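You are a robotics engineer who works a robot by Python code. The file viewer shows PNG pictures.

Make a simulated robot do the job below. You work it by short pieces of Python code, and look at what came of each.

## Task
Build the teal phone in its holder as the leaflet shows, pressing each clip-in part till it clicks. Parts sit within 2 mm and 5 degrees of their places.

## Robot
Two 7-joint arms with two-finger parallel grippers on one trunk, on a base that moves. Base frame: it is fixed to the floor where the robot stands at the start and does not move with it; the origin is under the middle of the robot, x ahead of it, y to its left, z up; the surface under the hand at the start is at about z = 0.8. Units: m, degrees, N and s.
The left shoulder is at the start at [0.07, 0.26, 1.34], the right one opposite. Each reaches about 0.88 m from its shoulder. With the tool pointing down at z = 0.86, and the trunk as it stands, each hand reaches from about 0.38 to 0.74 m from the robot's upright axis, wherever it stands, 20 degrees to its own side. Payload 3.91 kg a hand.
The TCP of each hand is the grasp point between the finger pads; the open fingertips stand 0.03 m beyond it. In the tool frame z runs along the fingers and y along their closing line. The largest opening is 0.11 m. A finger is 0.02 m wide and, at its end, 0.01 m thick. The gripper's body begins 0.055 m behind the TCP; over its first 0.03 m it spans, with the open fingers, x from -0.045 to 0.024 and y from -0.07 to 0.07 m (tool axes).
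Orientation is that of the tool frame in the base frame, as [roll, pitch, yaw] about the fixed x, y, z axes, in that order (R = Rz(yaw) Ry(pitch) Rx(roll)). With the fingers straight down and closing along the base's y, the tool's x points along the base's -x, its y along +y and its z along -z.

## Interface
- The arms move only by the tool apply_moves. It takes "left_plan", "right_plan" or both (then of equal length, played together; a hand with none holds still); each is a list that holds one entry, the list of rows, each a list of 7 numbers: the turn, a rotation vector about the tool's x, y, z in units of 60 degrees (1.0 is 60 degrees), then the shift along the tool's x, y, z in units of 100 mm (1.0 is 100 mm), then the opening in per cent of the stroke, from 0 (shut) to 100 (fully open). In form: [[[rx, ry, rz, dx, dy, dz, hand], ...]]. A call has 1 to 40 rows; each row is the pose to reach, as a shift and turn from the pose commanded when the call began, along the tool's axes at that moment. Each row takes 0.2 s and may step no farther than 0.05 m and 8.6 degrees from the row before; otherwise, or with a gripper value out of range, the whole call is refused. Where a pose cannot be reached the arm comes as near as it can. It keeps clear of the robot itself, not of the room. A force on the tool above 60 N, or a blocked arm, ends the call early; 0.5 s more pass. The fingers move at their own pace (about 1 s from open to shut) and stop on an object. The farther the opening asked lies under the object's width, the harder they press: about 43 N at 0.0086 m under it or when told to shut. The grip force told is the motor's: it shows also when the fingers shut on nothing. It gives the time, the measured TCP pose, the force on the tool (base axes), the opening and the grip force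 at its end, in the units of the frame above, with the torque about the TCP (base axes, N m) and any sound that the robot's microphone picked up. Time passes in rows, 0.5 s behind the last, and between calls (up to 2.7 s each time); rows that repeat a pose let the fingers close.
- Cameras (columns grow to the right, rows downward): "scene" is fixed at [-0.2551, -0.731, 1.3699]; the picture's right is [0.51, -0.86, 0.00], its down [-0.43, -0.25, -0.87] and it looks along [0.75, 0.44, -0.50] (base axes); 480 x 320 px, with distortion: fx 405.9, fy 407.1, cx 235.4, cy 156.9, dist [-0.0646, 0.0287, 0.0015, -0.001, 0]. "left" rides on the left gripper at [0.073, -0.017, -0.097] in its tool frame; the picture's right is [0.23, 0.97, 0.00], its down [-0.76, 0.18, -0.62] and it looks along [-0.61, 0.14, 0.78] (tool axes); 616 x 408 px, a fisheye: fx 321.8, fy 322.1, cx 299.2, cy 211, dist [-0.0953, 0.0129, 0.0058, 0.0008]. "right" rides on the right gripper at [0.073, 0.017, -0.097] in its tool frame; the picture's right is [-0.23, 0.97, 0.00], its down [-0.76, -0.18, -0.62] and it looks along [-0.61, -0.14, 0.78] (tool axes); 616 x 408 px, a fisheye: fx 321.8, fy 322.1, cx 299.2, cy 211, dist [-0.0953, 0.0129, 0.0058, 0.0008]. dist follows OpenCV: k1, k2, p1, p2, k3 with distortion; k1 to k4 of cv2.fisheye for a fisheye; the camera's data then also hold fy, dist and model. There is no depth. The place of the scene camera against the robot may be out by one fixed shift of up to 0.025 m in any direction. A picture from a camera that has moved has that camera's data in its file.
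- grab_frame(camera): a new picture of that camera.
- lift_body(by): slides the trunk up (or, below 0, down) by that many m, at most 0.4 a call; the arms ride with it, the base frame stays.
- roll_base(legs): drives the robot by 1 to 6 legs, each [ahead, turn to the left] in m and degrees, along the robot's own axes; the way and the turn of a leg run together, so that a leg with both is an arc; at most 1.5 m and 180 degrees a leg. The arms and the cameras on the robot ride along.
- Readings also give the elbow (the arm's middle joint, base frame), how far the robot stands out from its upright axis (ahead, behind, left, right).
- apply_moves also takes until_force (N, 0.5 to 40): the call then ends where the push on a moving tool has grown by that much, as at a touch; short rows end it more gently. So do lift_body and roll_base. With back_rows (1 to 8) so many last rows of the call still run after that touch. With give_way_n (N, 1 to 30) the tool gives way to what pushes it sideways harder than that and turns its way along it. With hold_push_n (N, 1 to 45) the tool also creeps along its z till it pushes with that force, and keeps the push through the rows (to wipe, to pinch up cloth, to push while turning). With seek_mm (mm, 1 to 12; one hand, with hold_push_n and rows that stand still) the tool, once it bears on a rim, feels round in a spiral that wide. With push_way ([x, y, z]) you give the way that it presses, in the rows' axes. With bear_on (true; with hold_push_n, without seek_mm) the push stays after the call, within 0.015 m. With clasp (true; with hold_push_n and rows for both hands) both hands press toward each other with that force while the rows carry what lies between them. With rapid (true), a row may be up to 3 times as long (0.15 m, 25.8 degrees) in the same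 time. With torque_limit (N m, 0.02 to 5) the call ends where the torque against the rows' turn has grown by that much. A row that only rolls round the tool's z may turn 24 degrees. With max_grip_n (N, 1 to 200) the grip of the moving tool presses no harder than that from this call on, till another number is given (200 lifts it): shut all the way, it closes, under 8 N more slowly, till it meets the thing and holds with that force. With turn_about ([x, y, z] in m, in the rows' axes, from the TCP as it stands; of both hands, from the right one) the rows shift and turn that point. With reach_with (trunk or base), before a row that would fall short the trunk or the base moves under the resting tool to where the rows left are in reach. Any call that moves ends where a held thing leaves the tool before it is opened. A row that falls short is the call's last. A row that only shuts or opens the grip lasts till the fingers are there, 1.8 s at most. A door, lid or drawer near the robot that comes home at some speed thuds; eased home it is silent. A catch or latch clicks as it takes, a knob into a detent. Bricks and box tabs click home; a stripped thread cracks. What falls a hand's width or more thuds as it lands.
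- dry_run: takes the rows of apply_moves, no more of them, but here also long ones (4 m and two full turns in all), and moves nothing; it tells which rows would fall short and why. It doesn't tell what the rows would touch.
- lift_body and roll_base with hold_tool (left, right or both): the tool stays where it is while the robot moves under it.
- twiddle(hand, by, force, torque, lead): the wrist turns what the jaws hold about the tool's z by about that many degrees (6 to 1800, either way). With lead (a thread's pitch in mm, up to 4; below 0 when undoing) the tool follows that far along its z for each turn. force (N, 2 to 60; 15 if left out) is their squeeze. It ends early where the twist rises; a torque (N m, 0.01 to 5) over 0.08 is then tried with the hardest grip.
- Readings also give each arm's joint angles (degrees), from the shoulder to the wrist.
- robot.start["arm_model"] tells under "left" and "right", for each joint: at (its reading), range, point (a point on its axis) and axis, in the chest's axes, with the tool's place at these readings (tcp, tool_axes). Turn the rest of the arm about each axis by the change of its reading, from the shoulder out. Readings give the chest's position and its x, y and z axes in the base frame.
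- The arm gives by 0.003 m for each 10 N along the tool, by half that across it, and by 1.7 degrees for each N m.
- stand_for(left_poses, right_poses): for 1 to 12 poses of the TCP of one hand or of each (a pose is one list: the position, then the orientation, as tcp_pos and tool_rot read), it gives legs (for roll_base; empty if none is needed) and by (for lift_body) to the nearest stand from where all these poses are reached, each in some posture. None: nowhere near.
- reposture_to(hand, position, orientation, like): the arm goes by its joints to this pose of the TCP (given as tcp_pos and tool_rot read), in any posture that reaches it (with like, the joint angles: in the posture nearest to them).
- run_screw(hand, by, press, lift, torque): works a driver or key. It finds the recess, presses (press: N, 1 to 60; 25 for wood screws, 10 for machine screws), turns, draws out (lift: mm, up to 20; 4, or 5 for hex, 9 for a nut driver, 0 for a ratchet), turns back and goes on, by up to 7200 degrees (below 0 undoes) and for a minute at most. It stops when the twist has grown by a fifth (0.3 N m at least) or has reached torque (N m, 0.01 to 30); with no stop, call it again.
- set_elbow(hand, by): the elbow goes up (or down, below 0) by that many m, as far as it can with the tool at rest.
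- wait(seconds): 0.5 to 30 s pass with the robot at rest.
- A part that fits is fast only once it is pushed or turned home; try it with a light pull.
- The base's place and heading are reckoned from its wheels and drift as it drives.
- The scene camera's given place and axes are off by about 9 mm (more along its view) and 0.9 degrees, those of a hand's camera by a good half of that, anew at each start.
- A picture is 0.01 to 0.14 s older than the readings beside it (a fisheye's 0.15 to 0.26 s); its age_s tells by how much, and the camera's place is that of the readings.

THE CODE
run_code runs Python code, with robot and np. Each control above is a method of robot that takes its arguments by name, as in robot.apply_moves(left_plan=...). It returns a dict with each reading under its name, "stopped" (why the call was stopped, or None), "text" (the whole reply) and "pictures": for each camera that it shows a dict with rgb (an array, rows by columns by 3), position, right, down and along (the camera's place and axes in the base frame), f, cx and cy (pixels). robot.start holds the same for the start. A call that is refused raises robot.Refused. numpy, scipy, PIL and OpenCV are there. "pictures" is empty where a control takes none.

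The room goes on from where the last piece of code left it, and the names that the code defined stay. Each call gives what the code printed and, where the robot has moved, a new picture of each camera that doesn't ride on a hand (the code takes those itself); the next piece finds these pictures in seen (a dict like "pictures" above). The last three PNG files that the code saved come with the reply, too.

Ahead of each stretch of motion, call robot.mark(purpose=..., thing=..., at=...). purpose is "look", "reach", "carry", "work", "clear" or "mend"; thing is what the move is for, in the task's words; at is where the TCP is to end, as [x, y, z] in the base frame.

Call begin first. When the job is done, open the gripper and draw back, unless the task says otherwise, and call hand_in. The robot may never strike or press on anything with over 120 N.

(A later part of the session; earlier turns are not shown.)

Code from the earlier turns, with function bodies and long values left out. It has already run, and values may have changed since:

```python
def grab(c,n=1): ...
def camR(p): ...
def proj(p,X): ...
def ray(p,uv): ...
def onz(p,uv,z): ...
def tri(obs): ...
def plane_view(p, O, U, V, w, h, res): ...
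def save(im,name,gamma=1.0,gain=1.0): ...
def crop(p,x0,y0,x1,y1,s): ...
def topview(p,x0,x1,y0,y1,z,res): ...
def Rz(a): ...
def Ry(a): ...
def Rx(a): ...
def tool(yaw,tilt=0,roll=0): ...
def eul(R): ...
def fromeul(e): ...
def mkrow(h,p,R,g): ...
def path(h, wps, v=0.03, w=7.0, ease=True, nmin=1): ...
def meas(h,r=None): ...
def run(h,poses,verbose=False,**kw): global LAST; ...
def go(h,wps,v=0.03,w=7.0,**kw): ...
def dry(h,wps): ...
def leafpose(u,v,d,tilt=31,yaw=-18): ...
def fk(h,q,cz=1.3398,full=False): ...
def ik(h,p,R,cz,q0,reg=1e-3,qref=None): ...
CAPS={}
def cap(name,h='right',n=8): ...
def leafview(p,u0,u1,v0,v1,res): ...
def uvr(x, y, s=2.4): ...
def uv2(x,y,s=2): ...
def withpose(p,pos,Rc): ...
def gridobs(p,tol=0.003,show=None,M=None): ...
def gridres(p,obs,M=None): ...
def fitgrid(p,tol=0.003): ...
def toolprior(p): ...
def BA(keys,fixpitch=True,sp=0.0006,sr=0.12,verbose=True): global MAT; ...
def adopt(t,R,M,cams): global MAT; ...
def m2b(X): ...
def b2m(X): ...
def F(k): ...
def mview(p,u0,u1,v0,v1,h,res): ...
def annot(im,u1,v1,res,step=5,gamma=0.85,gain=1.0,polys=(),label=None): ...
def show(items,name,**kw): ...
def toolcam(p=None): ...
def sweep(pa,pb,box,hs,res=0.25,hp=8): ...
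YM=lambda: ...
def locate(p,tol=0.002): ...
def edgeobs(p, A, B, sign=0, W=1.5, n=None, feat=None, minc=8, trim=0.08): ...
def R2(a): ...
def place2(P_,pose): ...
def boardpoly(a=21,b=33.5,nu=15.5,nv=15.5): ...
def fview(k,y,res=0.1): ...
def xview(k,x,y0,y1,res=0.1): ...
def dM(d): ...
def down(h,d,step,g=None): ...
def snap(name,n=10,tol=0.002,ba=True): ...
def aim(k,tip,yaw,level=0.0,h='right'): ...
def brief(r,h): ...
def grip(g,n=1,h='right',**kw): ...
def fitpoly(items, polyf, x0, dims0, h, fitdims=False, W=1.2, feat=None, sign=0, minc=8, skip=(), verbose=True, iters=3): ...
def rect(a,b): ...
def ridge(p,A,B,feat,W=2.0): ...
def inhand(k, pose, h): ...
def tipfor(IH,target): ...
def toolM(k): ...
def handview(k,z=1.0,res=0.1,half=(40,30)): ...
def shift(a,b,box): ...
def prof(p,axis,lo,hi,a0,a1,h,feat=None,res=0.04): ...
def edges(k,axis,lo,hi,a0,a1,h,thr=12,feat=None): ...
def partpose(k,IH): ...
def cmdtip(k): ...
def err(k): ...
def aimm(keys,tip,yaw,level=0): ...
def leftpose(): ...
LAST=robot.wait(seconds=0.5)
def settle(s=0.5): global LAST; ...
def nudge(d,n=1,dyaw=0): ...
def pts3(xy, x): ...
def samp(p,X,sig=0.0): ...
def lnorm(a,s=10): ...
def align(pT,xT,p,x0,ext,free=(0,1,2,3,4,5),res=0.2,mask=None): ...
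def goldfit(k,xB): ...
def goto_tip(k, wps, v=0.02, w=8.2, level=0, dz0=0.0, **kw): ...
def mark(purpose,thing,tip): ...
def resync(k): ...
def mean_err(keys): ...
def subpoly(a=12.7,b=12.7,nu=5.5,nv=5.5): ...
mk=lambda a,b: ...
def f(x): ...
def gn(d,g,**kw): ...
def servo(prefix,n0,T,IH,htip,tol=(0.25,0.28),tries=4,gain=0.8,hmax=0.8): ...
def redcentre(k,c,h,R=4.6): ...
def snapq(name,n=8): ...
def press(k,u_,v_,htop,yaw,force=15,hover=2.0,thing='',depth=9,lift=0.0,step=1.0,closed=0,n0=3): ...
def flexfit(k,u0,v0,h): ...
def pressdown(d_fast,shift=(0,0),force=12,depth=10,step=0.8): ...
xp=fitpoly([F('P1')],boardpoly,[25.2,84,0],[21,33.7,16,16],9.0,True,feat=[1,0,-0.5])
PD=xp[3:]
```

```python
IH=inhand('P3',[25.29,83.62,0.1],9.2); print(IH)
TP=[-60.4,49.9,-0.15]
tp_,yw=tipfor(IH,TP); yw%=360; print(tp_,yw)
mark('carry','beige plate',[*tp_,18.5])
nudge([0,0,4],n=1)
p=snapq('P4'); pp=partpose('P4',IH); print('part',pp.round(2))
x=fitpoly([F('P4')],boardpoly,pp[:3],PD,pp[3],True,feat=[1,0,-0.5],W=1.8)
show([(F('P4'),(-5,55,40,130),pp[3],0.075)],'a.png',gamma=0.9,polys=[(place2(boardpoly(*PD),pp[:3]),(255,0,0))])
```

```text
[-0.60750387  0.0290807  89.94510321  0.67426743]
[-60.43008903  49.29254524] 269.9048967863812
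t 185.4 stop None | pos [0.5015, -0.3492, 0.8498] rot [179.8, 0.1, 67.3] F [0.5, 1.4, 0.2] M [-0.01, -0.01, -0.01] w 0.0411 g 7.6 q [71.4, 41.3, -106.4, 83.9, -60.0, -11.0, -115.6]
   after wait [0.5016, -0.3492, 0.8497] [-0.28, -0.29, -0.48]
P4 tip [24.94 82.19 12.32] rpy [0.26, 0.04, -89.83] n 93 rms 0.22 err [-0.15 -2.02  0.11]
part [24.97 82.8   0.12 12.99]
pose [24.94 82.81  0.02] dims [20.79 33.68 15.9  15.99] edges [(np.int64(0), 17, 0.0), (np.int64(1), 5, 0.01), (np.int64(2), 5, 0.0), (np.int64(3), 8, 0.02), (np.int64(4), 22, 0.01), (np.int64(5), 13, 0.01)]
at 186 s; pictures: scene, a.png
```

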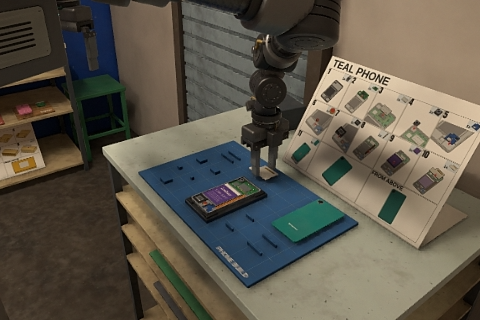

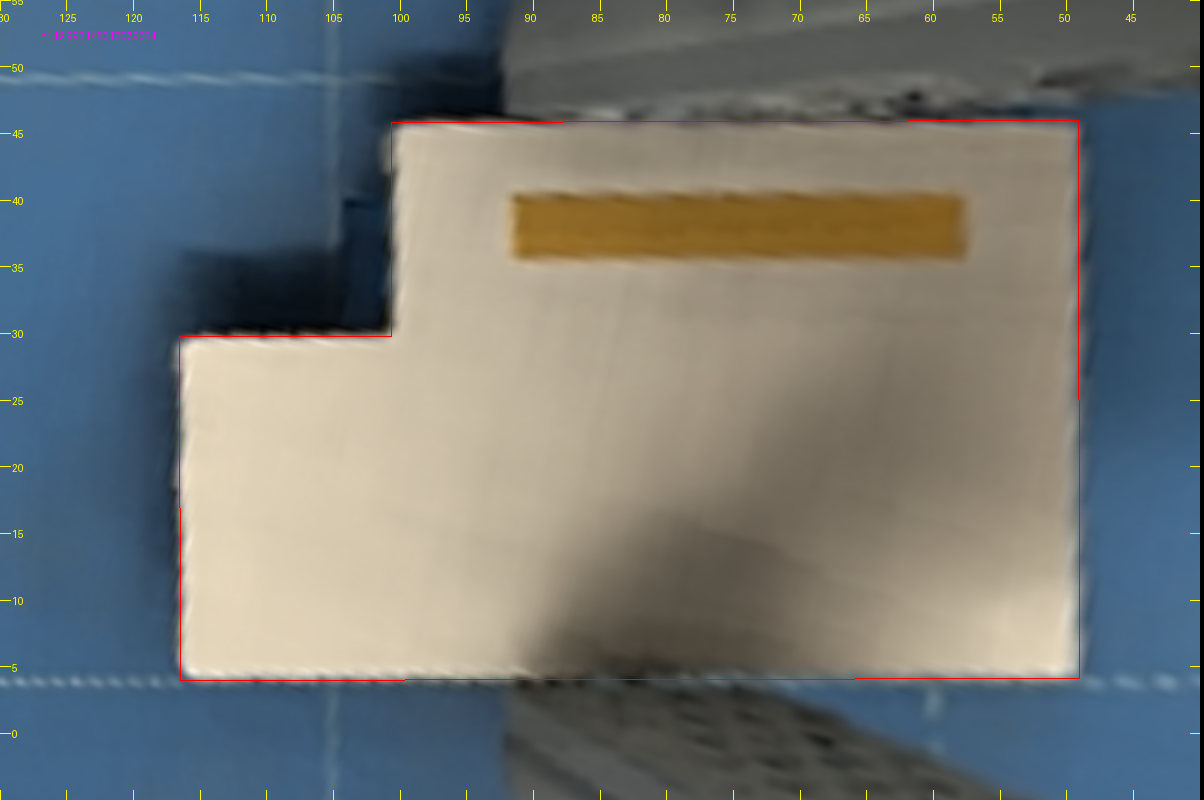

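```python
IH[2]-=0.08
tp_,yw=tipfor(IH,TP); yw%=360
r=goto_tip('P4',[(24,82,22,270.2,0),(14,78,29,270.1,0),(-52,53,29,yw,0),(*tp_,24,yw,0),(*tp_,20.2,yw,0)],v=0.018); settle()
p=snapq('P5'); pp=partpose('P5',IH); print('part',pp.round(2))
show([(F('P5'),(-95,-28,5,95),18.2,0.07)],'a.png',gamma=0.9)
def frameedges(k):
    edges(k,1,80,90,-145,-120,18.2); edges(k,1,80,90,-110,-88,18.2); edges(k,1,78,90,-78,-58,18.2); edges(k,0,-42,-33,70,80,18.2);edges(k,0,-186,-174,60,78,18.2);edges(k,0,-88,-78,74,82,18); edges(k,1,10,22,-150,-135,18.2)
frameedges('P5'); print(); frameedges('B14')
```

```text
t 187.9 stop None | pos [0.4109, -0.3457, 0.8568] rot [-179.7, -0.2, 66.8] F [0.0, -0.6, -0.7] M [0.01, 0.02, 0.01] w 0.0411 g 7.3 q [68.9, 49.7, -107.5, 104.4, -59.8, -20.9, -105.8]
P5 tip [-60.65  49.5   19.33] rpy [-0.06, 0.27, -90.3] n 102 rms 0.19 err [-0.37 -1.81 -0.76]
part [-60.62  50.1   -0.43  20.  ]
P5 v @-145..-120 h18.2 cam(122,141): [(83.72, -49), (84.62, 90), (86.46, -101), (88.62, 41)]
P5 v @-110..-88 h18.2 cam(122,141): [(83.68, -76), (84.53, 98), (86.43, -110), (87.7, -18), (88.58, 58)]
P5 v @-78..-58 h18.2 cam(122,141): [(83.23, -185), (84.46, 108), (86.39, -96), (87.73, -21), (88.57, 45)]
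P5 u @70..80 h18.2 cam(-44,141): [(-41.82, -30), (-39.32, 94), (-37.21, -128), (-36.1, 20)]
P5 u @60..78 h18.2 cam(-44,141): [(-183.54, 55), (-181.54, -91), (-179.75, 35), (-174.24, 44)]
P5 u @74..82 h18 cam(-44,141): [(-85.0, -192), (-83.71, 127), (-82.7, -22), (-81.79, 121)]
P5 v @-150..-135 h18.2 cam(122,141): [(12.28, -24), (14.39, 68), (16.43, -62), (18.33, 66), (21.12, -14)]

B14 v @-145..-120 h18.2 cam(125,140): [(82.54, 109), (83.91, -42), (84.82, 17), (86.12, -88), (87.6, -19), (88.55, 34)]
B14 v @-110..-88 h18.2 cam(125,140): [(82.51, 125), (83.96, -40), (86.11, -94), (87.6, -20), (88.52, 46)]
B14 v @-78..-58 h18.2 cam(125,140): [(83.3, -53), (84.23, 84), (86.11, -78), (87.65, -18), (88.54, 34)]
B14 u @70..80 h18.2 cam(-44,140): [(-38.78, 26), (-36.91, -112), (-35.87, 13)]
B14 u @60..78 h18.2 cam(-44,140): [(-183.18, 51), (-181.17, -79), (-175.3, 58)]
B14 u @74..82 h18 cam(-44,140): [(-86.22, 101), (-83.46, -31), (-81.74, -76), (-80.87, 39)]
B14 v @-150..-135 h18.2 cam(125,140): [(12.05, -15), (13.93, 79), (16.24, -71), (19.21, 51)]
at 188 s; pictures: scene, a.png
```

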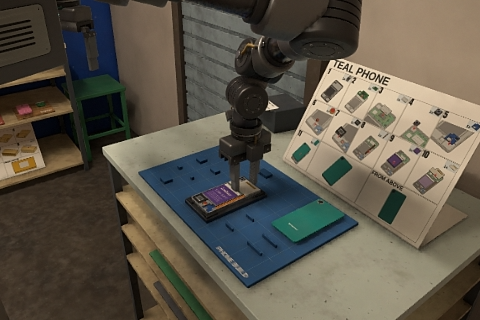

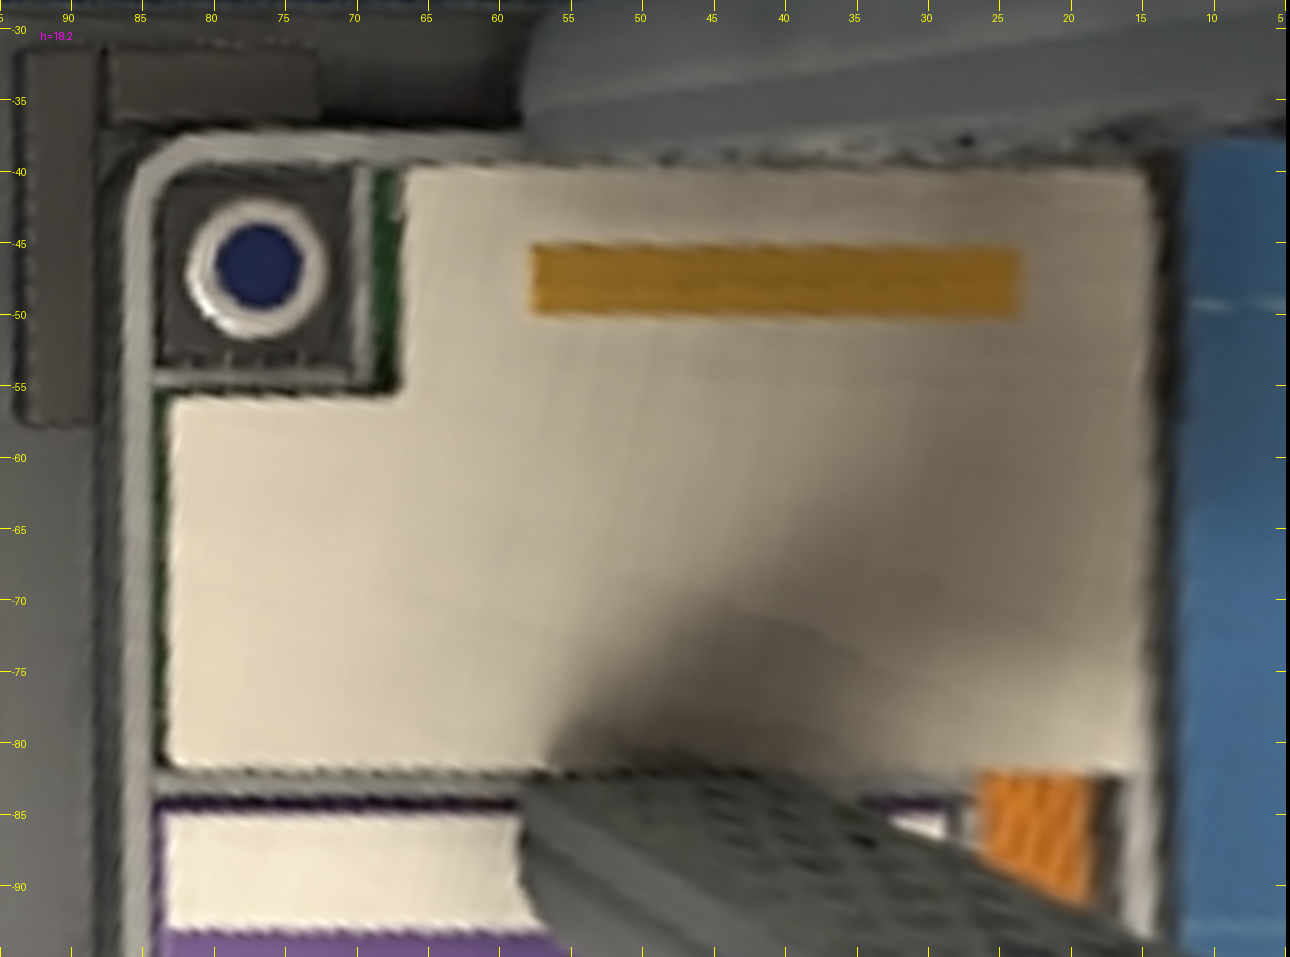

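```python
TP=[-60.58,50.35,0.02]
nudge([0.0,0.3,-0.5],dyaw=0.4)
p=snapq('P6'); pp=partpose('P6',IH); print('part',pp.round(2))
```

```text
t 188.9 stop None | pos [0.412, -0.3472, 0.857] rot [-179.9, -0.1, 67.4] F [0.0, -0.4, 0.4] M [-0.01, 0.04, 0.0] w 0.0411 g 7.4 q [69.0, 49.6, -107.5, 104.2, -59.8, -20.8, -106.4]
   after wait [0.412, -0.3472, 0.857] [-0.51, -0.12, 0.22]
P6 tip [-59.91  50.18  19.18] rpy [-0.08, 0.26, -89.79] n 104 rms 0.18 err [ 0.37 -1.43 -0.41]
part [-59.88  50.79   0.08  19.85]
at 189 s; pictures: scene
```

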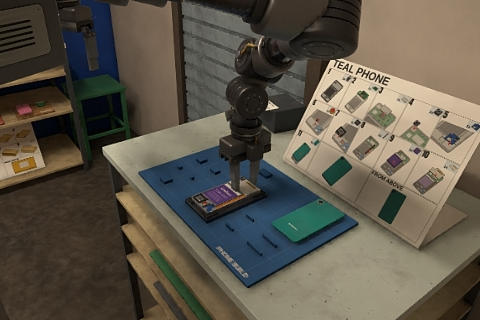

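```python
k=servo('P',6,TP,IH,18.8,tol=(0.33,0.24),tries=4,gain=0.75,hmax=0.6)
```

```text
P7 step [-0.52 -0.33 -0.28] part [-60.53  50.23   0.08  19.2 ] tip h 18.52 err [ 0.25 -1.66 -0.78] F [-0.07, -0.04, -0.46]
OK P7
at 191 s; pictures: scene
```

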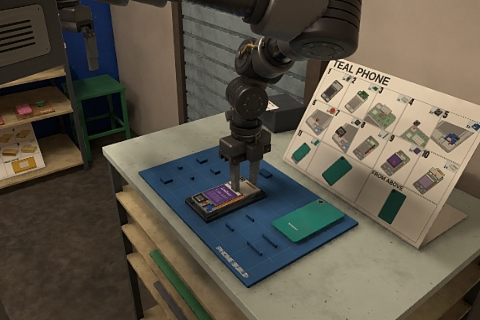

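```python
import inspect
mark('carry','beige plate',toolM('P7')[0])
grip(46/1.1,max_grip_n=12); settle(); snapq('P8')
show([(F('P7'),(-90,-30,5,95),19.2,0.12),(F('P8'),(-90,-30,5,95),18.2,0.12)],'a.png')
save(np.rot90(crop(CAPS['P8'],0,0,616,408,2.4),2),'b.png',0.8)
```

```text
t 191.1 stop None | pos [0.4104, -0.3463, 0.8562] rot [-179.8, -0.2, 67.2] F [-0.7, -0.4, -0.1] M [0.0, -0.01, -0.03] w 0.0461 g 0.0 q [68.8, 49.7, -107.5, 104.3, -59.7, -20.9, -106.3]
   extra {'left_mean force': [-0.26, 0.07, -0.1], 'right_mean force': [0.21, 0.43, 0.22]}
P8 tip [-61.07  49.99  18.45] rpy [-0.06, 0.28, -89.79] n 103 rms 0.18 err [-0.26 -1.29 -0.86]
at 192 s; pictures: scene, a.png, b.png
```

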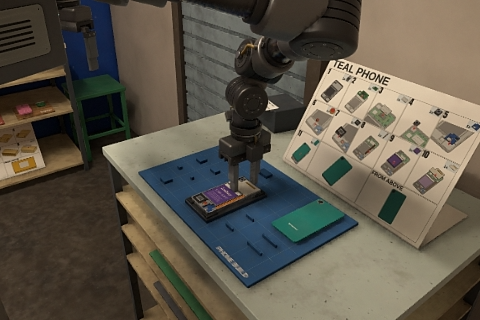

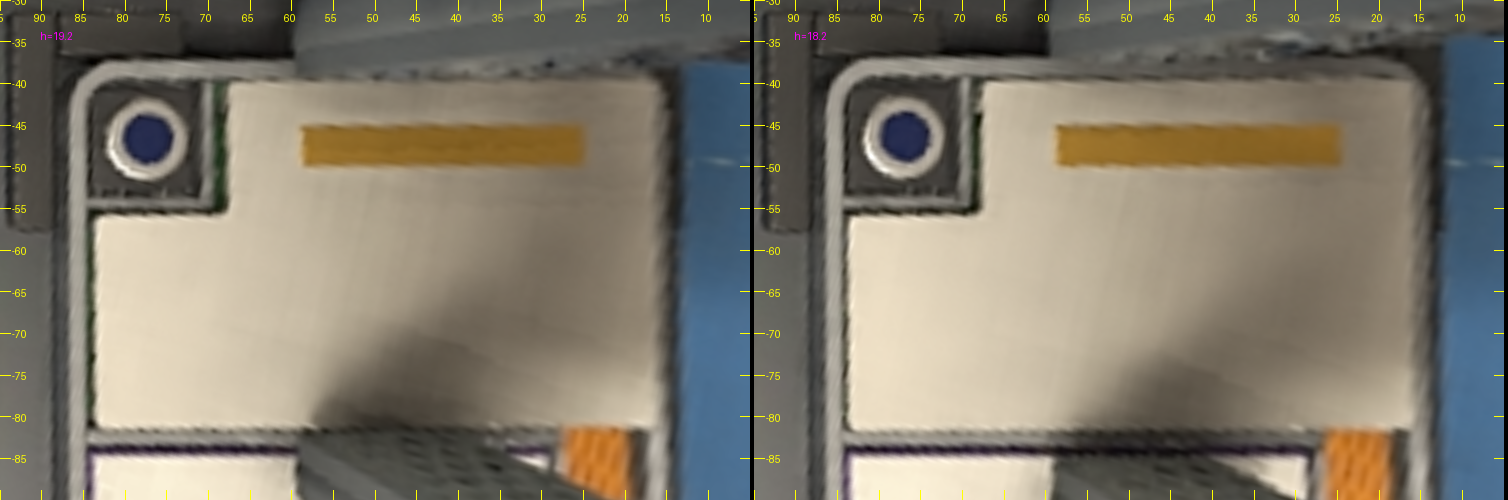

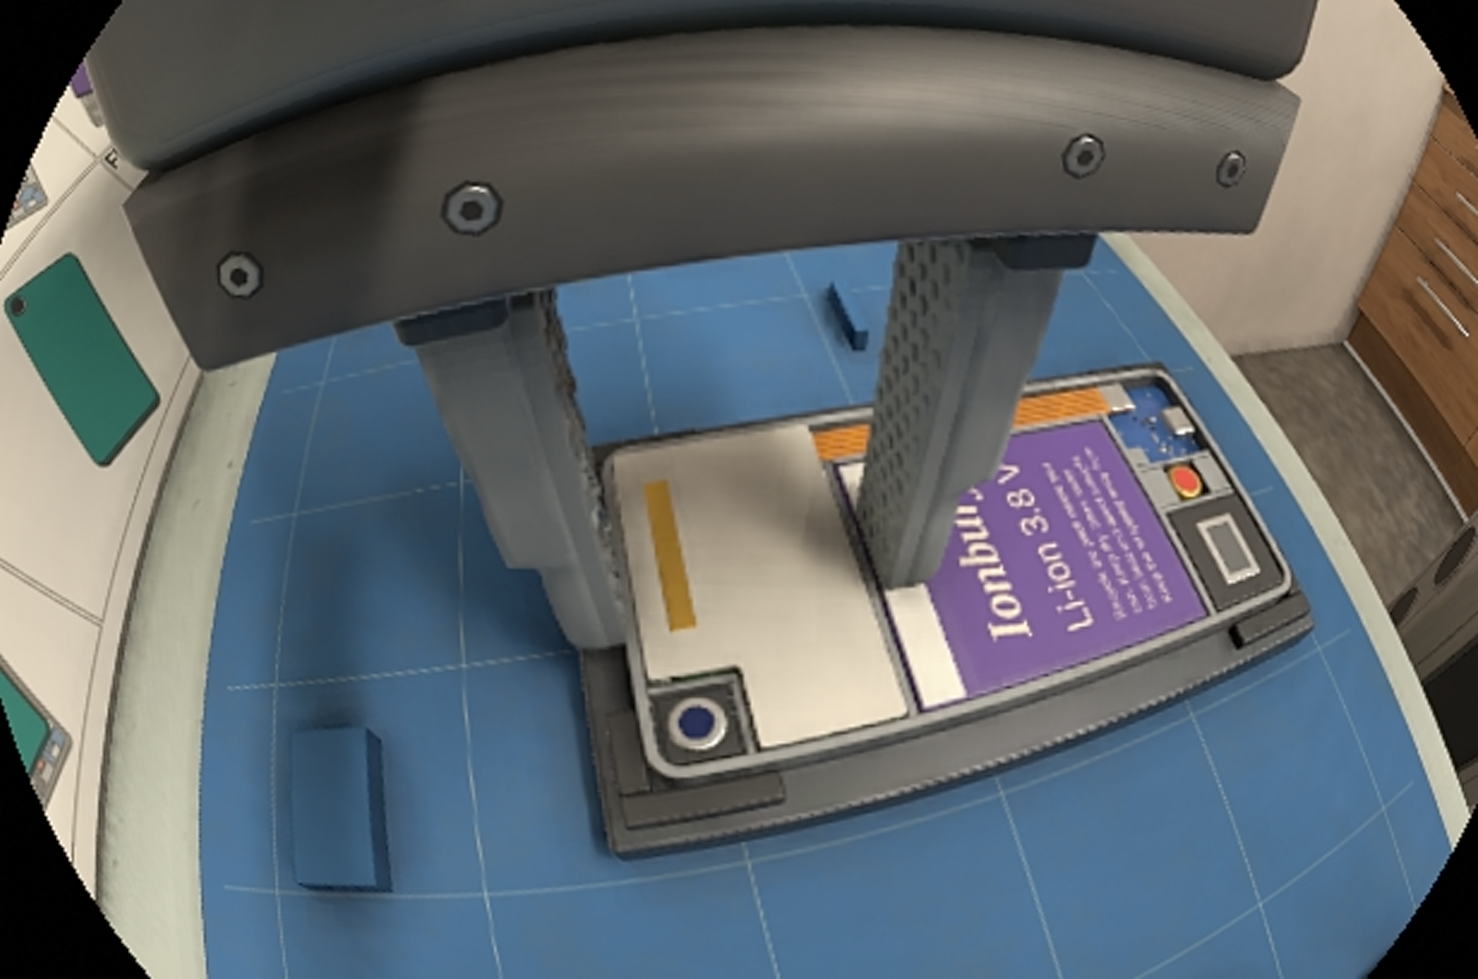

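```python
for h in (17.2,18.2,19.2):
    fitpoly([F('P8')],boardpoly,[-60.5,50.3,0],PD,h,True,feat=[1,0,-0.5])
fitpoly([F('P7')],boardpoly,[-60.5,50.3,0],PD,19.2,True,feat=[1,0,-0.5])
for k in ('P7','P8'):
    edges(k,1,20,62,-49,-46,18.2,feat=[0,0,1]); edges(k,0,-53,-42,30,55,18.2,feat=[0,0,1])
frameedges('P8')
```

```text
pose [-60.73  49.2    0.08] dims [21.1  34.18 16.24 16.12] edges [(np.int64(0), 17, 0.01), (np.int64(1), 5, -0.01), (np.int64(2), 5, -0.01), (np.int64(3), 8, 0.01), (np.int64(4), 22, 0.01), (np.int64(5), 14, 0.0)]
pose [-60.6   49.79   0.1 ] dims [20.93 33.92 16.1  15.99] edges [(np.int64(0), 17, 0.01), (np.int64(1), 5, -0.01), (np.int64(2), 5, -0.01), (np.int64(3), 8, 0.01), (np.int64(4), 22, 0.01), (np.int64(5), 13, 0.03)]
pose [-60.47  50.38   0.11] dims [20.76 33.65 15.96 15.87] edges [(np.int64(0), 17, 0.01), (np.int64(1), 5, -0.01), (np.int64(2), 5, -0.01), (np.int64(3), 8, 0.01), (np.int64(4), 22, 0.01), (np.int64(5), 13, 0.02)]
pose [-60.48  49.66   0.23] dims [20.75 34.02 15.95 16.  ] edges [(np.int64(0), 17, 0.01), (np.int64(1), 5, -0.02), (np.int64(2), 5, -0.01), (np.int64(3), 8, 0.01), (np.int64(4), 22, 0.0), (np.int64(5), 13, 0.01)]
P7 v @-49..-46 h18.2 cam(122,140): [(24.12, -32), (58.2, 101)]
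P7 u @30..55 h18.2 cam(-45,140): [(-49.92, -78), (-44.98, 77)]
P8 v @-49..-46 h18.2 cam(122,140): [(24.68, -31), (58.69, 96)]
P8 u @30..55 h18.2 cam(-45,140): [(-49.91, -82), (-44.92, 79)]
P8 v @-145..-120 h18.2 cam(122,140): [(83.7, -49), (84.59, 92), (86.43, -101), (87.73, -20), (88.66, 44)]
P8 v @-110..-88 h18.2 cam(122,140): [(83.68, -78), (84.52, 100), (86.41, -111), (87.74, -21), (88.62, 57)]
P8 v @-78..-58 h18.2 cam(122,140): [(83.7, -191), (84.61, 106), (86.4, -110), (87.77, -21), (88.62, 45)]
P8 u @70..80 h18.2 cam(-45,140): [(-41.71, -44), (-39.0, 104), (-36.91, -143), (-35.93, 16)]
P8 u @60..78 h18.2 cam(-45,140): [(-183.22, 59), (-181.21, -95), (-179.42, 36)]
P8 u @74..82 h18 cam(-45,140): [(-84.67, -205), (-83.42, 133), (-82.46, -12), (-81.64, 96)]
P8 v @-150..-135 h18.2 cam(122,140): [(12.49, -14), (14.35, 52), (16.33, -75), (18.42, 69)]
at 192 s; pictures: none, as the robot has not moved
```

```python
show([(F('P7'),(-100,-32,6,32),18.2,0.07),(F('P8'),(-100,-32,6,32),18.2,0.07),(F('P8'),(-100,-32,62,92),18.2,0.07)],'a.png')
for k in ('P7','P8'):
  for a in ((-55,-45),(-68,-58),(-79,-70),(-100,-88)):
    edges(k,1,10,22,*a,18.2,thr=6)
    edges(k,1,10,22,*a,18.2,thr=3,feat=[1,0,-1])
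```

```text
P7 v @-55..-45 h18.2 cam(122,140): [(12.15, -29), (14.59, 36), (14.64, 30)]
P7 v @-55..-45 h18.2 cam(122,140): [(12.12, 23), (12.56, 8)]
P7 v @-68..-58 h18.2 cam(122,140): [(12.61, -31), (14.72, 34)]
P7 v @-68..-58 h18.2 cam(122,140): [(12.54, 27)]
P7 v @-79..-70 h18.2 cam(122,140): [(12.49, -35), (14.76, 47)]
P7 v @-79..-70 h18.2 cam(122,140): [(12.59, 33)]
P7 v @-100..-88 h18.2 cam(122,140): [(12.39, -15), (14.34, 33), (16.43, -29), (18.7, 9)]
P7 v @-100..-88 h18.2 cam(122,140): [(12.49, 17), (18.66, 14), (21.52, -6)]
P8 v @-55..-45 h18.2 cam(122,140): [(12.23, -30), (14.14, 37), (15.97, 29)]
P8 v @-55..-45 h18.2 cam(122,140): [(12.13, 22), (15.82, 8)]
P8 v @-68..-58 h18.2 cam(122,140): [(12.61, -31), (14.18, 34), (15.93, 26)]
P8 v @-68..-58 h18.2 cam(122,140): [(12.64, 27)]
P8 v @-79..-70 h18.2 cam(122,140): [(12.53, -35), (14.21, 37), (15.96, 36)]
P8 v @-79..-70 h18.2 cam(122,140): [(12.64, 33)]
P8 v @-100..-88 h18.2 cam(122,140): [(12.5, -24), (14.18, 49), (16.37, -43), (18.74, 27), (19.95, -8)]
P8 v @-100..-88 h18.2 cam(122,140): [(12.6, 28), (18.76, 37), (21.62, -5)]
at 192 s; pictures: a.png
```

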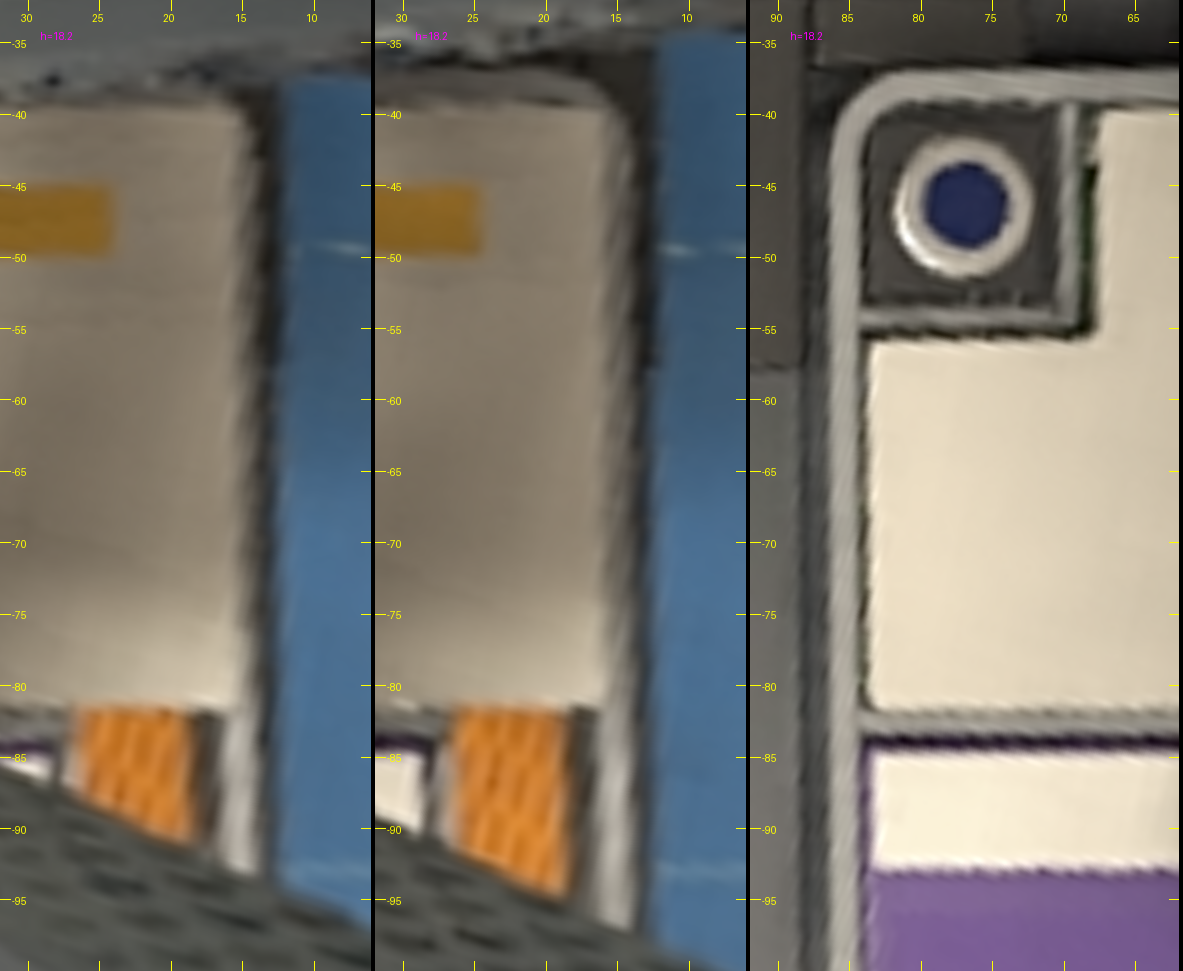

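```python
press('P8',-61.3,48.5,18.6,270,force=15,hover=2,thing='beige plate',lift=3,n0=4); settle(); brief(LAST,'right'); snapq('P9')
save(np.rot90(crop(CAPS['P9'],0,0,616,408,2.4),2),'b.png',0.8)
```

```text
t 195.3 stop stopped in row 16 (right hand): the force on the tool changed by as much as was asked; the commanded pose now lies on the row's line, as far along as the tool got | pos [0.4096, -0.3477, 0.8558] rot [-180.0, -0.2, 67.3] F [-0.4, -0.3, 3.2] M [0.0, 0.01, -0.01] w 0.0 g 25.2 q [68.6, 49.8, -107.4, 104.3, -59.7, -21.2, -106.4]
   extra {'heard': 'snap'}
t 195.8 stop None | pos [0.4095, -0.3477, 0.8558] rot [179.9, -0.3, 67.3] F [0.1, 1.0, 2.2] M [0.0, -0.04, -0.03] w 0.0 g 25.4 q [68.6, 49.9, -107.4, 104.4, -59.6, -21.3, -106.4]
   extra {'left_mean force': [-0.11, 0.05, -0.26], 'right_mean force': [0.67, 0.0, 3.5]}
P9 tip [-60.95  48.82  17.92] rpy [0.19, 0.2, -89.82] n 105 rms 0.19 err [ 0.11 -0.92  0.16]
at 196 s; pictures: scene, b.png
```

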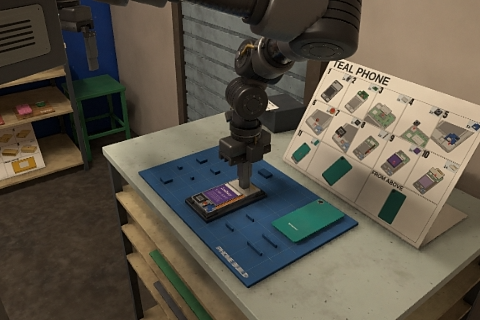

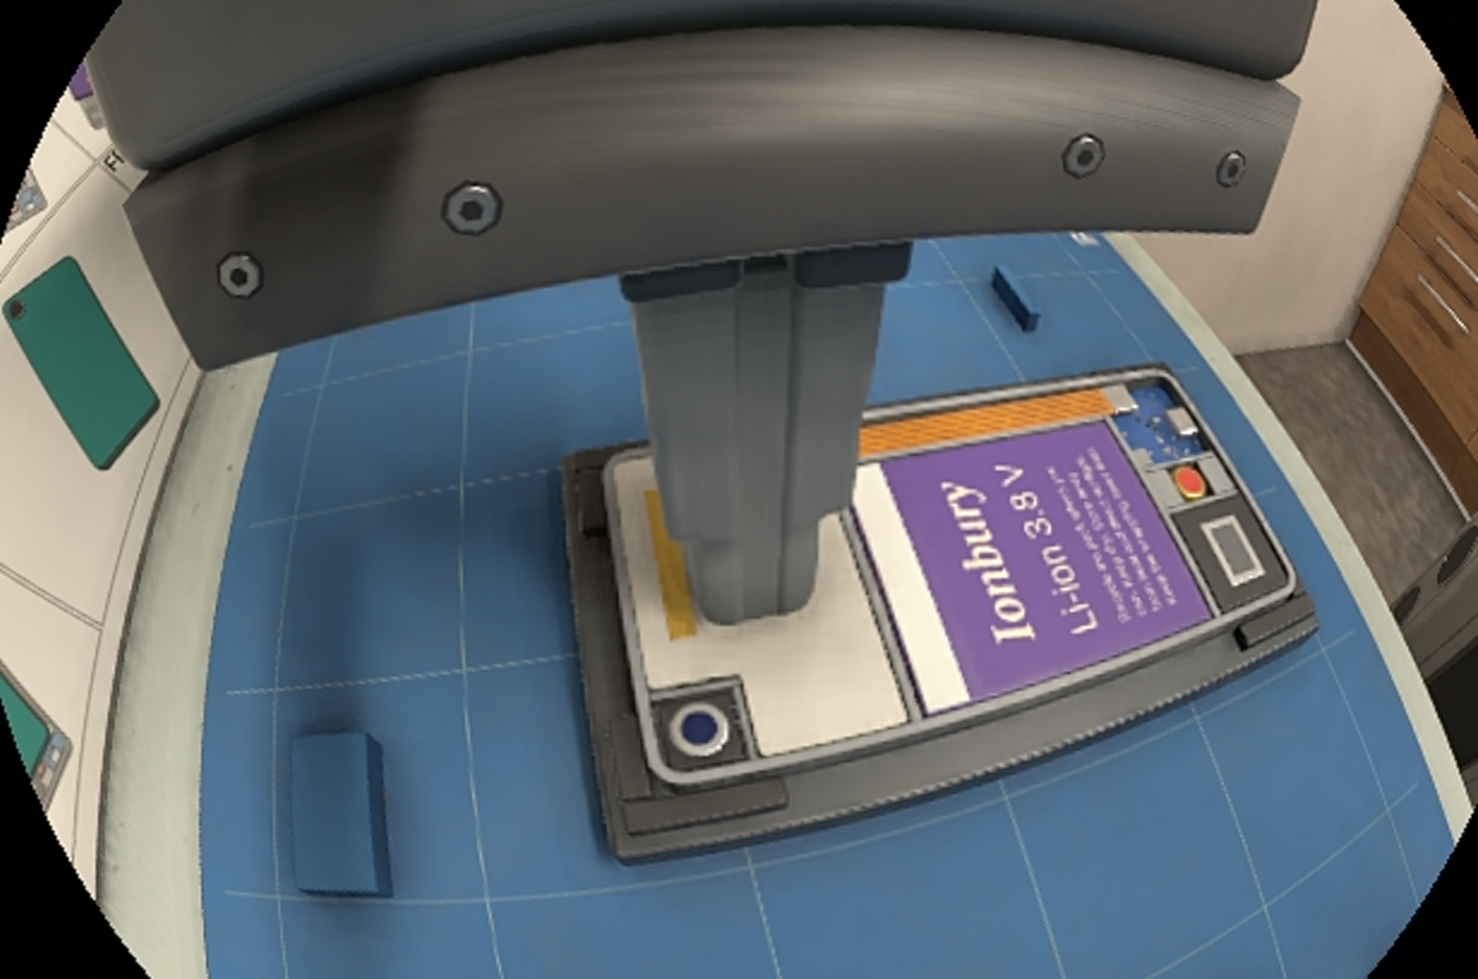

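```python
for k,p in CAPS.items():
    try:
        t,e=toolM(k); print(k,t.round(0),round(e[2]),end=' | ')
    except Exception as ex: print(k,'-',end=' | ')
print()
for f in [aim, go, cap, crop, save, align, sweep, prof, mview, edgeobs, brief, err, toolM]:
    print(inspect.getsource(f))
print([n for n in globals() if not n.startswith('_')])
```

```text
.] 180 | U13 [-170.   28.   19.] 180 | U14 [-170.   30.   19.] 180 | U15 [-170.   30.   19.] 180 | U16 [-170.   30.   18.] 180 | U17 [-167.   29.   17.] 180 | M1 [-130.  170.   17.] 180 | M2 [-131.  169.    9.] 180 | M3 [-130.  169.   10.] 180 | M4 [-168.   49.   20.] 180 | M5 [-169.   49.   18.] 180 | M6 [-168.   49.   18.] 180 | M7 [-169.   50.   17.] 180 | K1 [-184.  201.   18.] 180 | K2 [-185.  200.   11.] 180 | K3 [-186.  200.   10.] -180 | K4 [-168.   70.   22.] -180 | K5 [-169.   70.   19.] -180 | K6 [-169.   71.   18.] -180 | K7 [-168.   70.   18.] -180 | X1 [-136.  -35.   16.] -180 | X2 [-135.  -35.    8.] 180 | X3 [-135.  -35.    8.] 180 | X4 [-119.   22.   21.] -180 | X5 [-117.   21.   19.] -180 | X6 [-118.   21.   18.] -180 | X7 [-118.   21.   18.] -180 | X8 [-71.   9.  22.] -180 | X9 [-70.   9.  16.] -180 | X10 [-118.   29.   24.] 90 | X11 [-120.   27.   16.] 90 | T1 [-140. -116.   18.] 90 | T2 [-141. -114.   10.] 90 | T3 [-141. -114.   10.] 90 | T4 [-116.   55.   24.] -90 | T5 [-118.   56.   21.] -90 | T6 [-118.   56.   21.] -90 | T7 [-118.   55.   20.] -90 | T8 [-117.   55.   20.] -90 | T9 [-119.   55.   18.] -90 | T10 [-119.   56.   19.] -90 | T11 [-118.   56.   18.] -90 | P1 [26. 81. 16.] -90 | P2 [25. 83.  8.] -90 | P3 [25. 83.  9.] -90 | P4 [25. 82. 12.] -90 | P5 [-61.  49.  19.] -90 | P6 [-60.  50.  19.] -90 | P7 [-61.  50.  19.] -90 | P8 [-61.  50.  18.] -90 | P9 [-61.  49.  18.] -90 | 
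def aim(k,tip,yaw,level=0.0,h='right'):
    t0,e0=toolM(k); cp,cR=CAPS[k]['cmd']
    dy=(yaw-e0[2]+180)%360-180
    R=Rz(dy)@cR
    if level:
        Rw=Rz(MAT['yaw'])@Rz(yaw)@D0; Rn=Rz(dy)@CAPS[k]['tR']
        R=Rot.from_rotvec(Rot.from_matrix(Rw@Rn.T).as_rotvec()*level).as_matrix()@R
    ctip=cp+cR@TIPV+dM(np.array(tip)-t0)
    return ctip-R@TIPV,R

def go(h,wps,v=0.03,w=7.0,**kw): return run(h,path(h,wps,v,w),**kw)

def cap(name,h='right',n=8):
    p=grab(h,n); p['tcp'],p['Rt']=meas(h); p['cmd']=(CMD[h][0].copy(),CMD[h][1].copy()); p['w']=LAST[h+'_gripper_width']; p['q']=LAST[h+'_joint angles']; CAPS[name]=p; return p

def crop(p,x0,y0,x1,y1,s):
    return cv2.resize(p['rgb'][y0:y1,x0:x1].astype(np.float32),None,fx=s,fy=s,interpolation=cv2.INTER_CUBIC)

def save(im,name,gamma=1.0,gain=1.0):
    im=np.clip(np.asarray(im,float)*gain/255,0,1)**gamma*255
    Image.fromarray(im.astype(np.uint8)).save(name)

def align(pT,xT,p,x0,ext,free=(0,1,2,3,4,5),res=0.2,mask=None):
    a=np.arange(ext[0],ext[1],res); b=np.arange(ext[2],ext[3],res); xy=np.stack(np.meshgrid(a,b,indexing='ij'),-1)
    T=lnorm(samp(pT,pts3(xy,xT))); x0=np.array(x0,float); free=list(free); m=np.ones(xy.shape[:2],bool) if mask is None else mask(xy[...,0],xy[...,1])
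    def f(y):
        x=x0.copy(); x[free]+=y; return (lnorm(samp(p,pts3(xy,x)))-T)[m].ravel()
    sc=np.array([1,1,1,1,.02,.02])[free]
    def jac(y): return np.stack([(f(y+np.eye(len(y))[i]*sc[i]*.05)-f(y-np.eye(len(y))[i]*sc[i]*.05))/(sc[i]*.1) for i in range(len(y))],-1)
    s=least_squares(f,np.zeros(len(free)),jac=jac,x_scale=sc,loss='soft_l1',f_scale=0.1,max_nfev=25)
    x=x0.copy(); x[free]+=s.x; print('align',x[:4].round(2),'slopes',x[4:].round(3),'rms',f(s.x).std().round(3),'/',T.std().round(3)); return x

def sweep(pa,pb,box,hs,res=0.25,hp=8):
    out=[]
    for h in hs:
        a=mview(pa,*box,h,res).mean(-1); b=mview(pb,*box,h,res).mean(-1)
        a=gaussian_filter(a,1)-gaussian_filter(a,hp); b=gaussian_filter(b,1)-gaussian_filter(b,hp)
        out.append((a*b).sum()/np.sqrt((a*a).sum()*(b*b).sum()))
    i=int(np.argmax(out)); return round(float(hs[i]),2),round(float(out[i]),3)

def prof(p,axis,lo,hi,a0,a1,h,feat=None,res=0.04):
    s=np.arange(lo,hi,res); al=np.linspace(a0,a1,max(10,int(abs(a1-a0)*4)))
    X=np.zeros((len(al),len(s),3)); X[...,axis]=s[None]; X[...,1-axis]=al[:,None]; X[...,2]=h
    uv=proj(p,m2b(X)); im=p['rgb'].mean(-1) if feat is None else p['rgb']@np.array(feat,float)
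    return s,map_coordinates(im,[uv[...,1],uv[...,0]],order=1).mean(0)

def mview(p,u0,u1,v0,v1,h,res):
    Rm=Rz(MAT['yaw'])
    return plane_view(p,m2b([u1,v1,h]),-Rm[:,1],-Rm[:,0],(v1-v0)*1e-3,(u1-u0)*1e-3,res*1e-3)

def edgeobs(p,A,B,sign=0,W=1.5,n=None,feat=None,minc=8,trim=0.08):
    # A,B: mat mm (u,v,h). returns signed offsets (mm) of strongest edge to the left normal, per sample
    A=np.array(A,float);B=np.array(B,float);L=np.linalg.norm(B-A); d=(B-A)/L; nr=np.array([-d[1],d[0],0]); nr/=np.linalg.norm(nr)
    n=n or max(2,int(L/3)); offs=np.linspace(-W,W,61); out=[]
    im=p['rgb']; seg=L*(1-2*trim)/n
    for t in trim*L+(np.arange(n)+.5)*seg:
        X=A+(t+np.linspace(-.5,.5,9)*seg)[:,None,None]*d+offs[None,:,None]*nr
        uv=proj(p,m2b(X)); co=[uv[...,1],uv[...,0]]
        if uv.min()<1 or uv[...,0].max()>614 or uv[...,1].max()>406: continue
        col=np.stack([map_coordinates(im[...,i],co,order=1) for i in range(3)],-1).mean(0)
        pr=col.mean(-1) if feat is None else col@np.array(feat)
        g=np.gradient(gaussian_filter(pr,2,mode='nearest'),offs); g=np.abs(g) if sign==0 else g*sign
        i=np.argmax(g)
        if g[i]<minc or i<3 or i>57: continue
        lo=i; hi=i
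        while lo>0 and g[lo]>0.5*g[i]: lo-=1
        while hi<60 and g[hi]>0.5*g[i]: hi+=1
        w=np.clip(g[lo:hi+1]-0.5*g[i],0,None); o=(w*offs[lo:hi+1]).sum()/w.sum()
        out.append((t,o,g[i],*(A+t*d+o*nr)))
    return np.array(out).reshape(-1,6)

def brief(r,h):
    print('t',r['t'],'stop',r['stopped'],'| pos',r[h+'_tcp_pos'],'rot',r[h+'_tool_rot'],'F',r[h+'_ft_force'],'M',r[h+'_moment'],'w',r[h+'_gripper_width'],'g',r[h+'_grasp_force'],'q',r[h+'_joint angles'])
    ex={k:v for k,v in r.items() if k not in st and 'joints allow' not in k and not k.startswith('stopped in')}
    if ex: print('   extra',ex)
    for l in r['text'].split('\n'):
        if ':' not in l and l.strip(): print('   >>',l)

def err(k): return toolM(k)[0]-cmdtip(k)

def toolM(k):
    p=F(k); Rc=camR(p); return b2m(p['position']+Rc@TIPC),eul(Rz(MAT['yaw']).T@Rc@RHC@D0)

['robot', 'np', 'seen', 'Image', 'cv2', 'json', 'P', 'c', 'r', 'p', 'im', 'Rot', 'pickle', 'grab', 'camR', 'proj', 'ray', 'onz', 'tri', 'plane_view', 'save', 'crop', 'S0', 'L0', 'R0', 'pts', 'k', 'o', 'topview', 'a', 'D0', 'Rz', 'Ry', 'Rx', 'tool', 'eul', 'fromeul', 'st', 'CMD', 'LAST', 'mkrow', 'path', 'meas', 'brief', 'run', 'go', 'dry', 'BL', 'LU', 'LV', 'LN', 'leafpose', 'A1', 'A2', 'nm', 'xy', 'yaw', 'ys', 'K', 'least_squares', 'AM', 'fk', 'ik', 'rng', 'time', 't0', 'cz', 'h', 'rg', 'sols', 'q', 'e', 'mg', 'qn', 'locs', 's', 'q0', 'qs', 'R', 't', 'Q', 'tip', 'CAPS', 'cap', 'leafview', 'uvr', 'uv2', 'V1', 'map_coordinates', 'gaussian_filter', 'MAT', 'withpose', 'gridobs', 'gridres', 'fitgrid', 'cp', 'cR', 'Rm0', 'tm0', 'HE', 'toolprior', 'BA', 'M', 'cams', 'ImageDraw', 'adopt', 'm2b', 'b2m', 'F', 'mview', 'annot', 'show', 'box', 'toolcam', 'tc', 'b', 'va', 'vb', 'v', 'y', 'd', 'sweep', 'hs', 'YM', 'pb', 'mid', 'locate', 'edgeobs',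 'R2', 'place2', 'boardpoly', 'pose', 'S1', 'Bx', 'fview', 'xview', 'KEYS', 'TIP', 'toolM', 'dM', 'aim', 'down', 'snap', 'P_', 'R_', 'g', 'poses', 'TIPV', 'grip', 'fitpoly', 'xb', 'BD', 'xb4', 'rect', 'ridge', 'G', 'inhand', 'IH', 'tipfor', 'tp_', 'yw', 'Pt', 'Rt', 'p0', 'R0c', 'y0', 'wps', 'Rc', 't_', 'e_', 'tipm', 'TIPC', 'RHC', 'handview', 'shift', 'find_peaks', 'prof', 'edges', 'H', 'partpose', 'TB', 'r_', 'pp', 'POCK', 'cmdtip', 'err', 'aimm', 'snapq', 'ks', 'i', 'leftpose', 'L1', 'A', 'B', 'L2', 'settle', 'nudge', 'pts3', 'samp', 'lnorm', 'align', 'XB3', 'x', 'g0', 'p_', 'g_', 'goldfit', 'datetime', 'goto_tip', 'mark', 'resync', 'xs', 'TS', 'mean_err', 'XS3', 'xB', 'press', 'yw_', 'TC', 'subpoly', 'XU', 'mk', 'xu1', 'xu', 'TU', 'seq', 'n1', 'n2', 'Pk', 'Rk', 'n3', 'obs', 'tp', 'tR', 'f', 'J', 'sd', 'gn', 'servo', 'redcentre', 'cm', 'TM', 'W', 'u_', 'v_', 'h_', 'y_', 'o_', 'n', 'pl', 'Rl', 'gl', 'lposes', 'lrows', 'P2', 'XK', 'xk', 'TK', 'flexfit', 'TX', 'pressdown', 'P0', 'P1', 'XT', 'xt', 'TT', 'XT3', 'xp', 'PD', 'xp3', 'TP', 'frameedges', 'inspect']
at 196 s; pictures: none, as the robot has not moved
```

```python
print(list(CAPS)[:45])
show([(F('T1'),(-110,80,-170,-60),10,0.25),(F('X10'),(-110,80,-170,-60),10,0.25),(F('T2'),(-110,80,-170,-60),10,0.25)],'a.png',gamma=0.7)
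save(np.rot90(crop(CAPS['T1'],0,0,616,408,2.4),2),'b.png',0.7)
```

```text
['R0', 'A1', 'V1', 'V2', 'B1', 'B2', 'B3', 'B4', 'B5', 'B6', 'B7', 'B8', 'B9', 'B10', 'B11', 'B12', 'B13', 'B14', 'B15', 'B16', 'B17', 'B18', 'B19', 'B20', 'B21', 'B22', 'S1', 'S2', 'S3', 'S4', 'S5', 'S6', 'C1', 'C2', 'C3', 'C4', 'C5', 'C6', 'C7', 'C8', 'U1', 'U2', 'U3', 'U4', 'U5']
at 196 s; pictures: a.png, b.png
```

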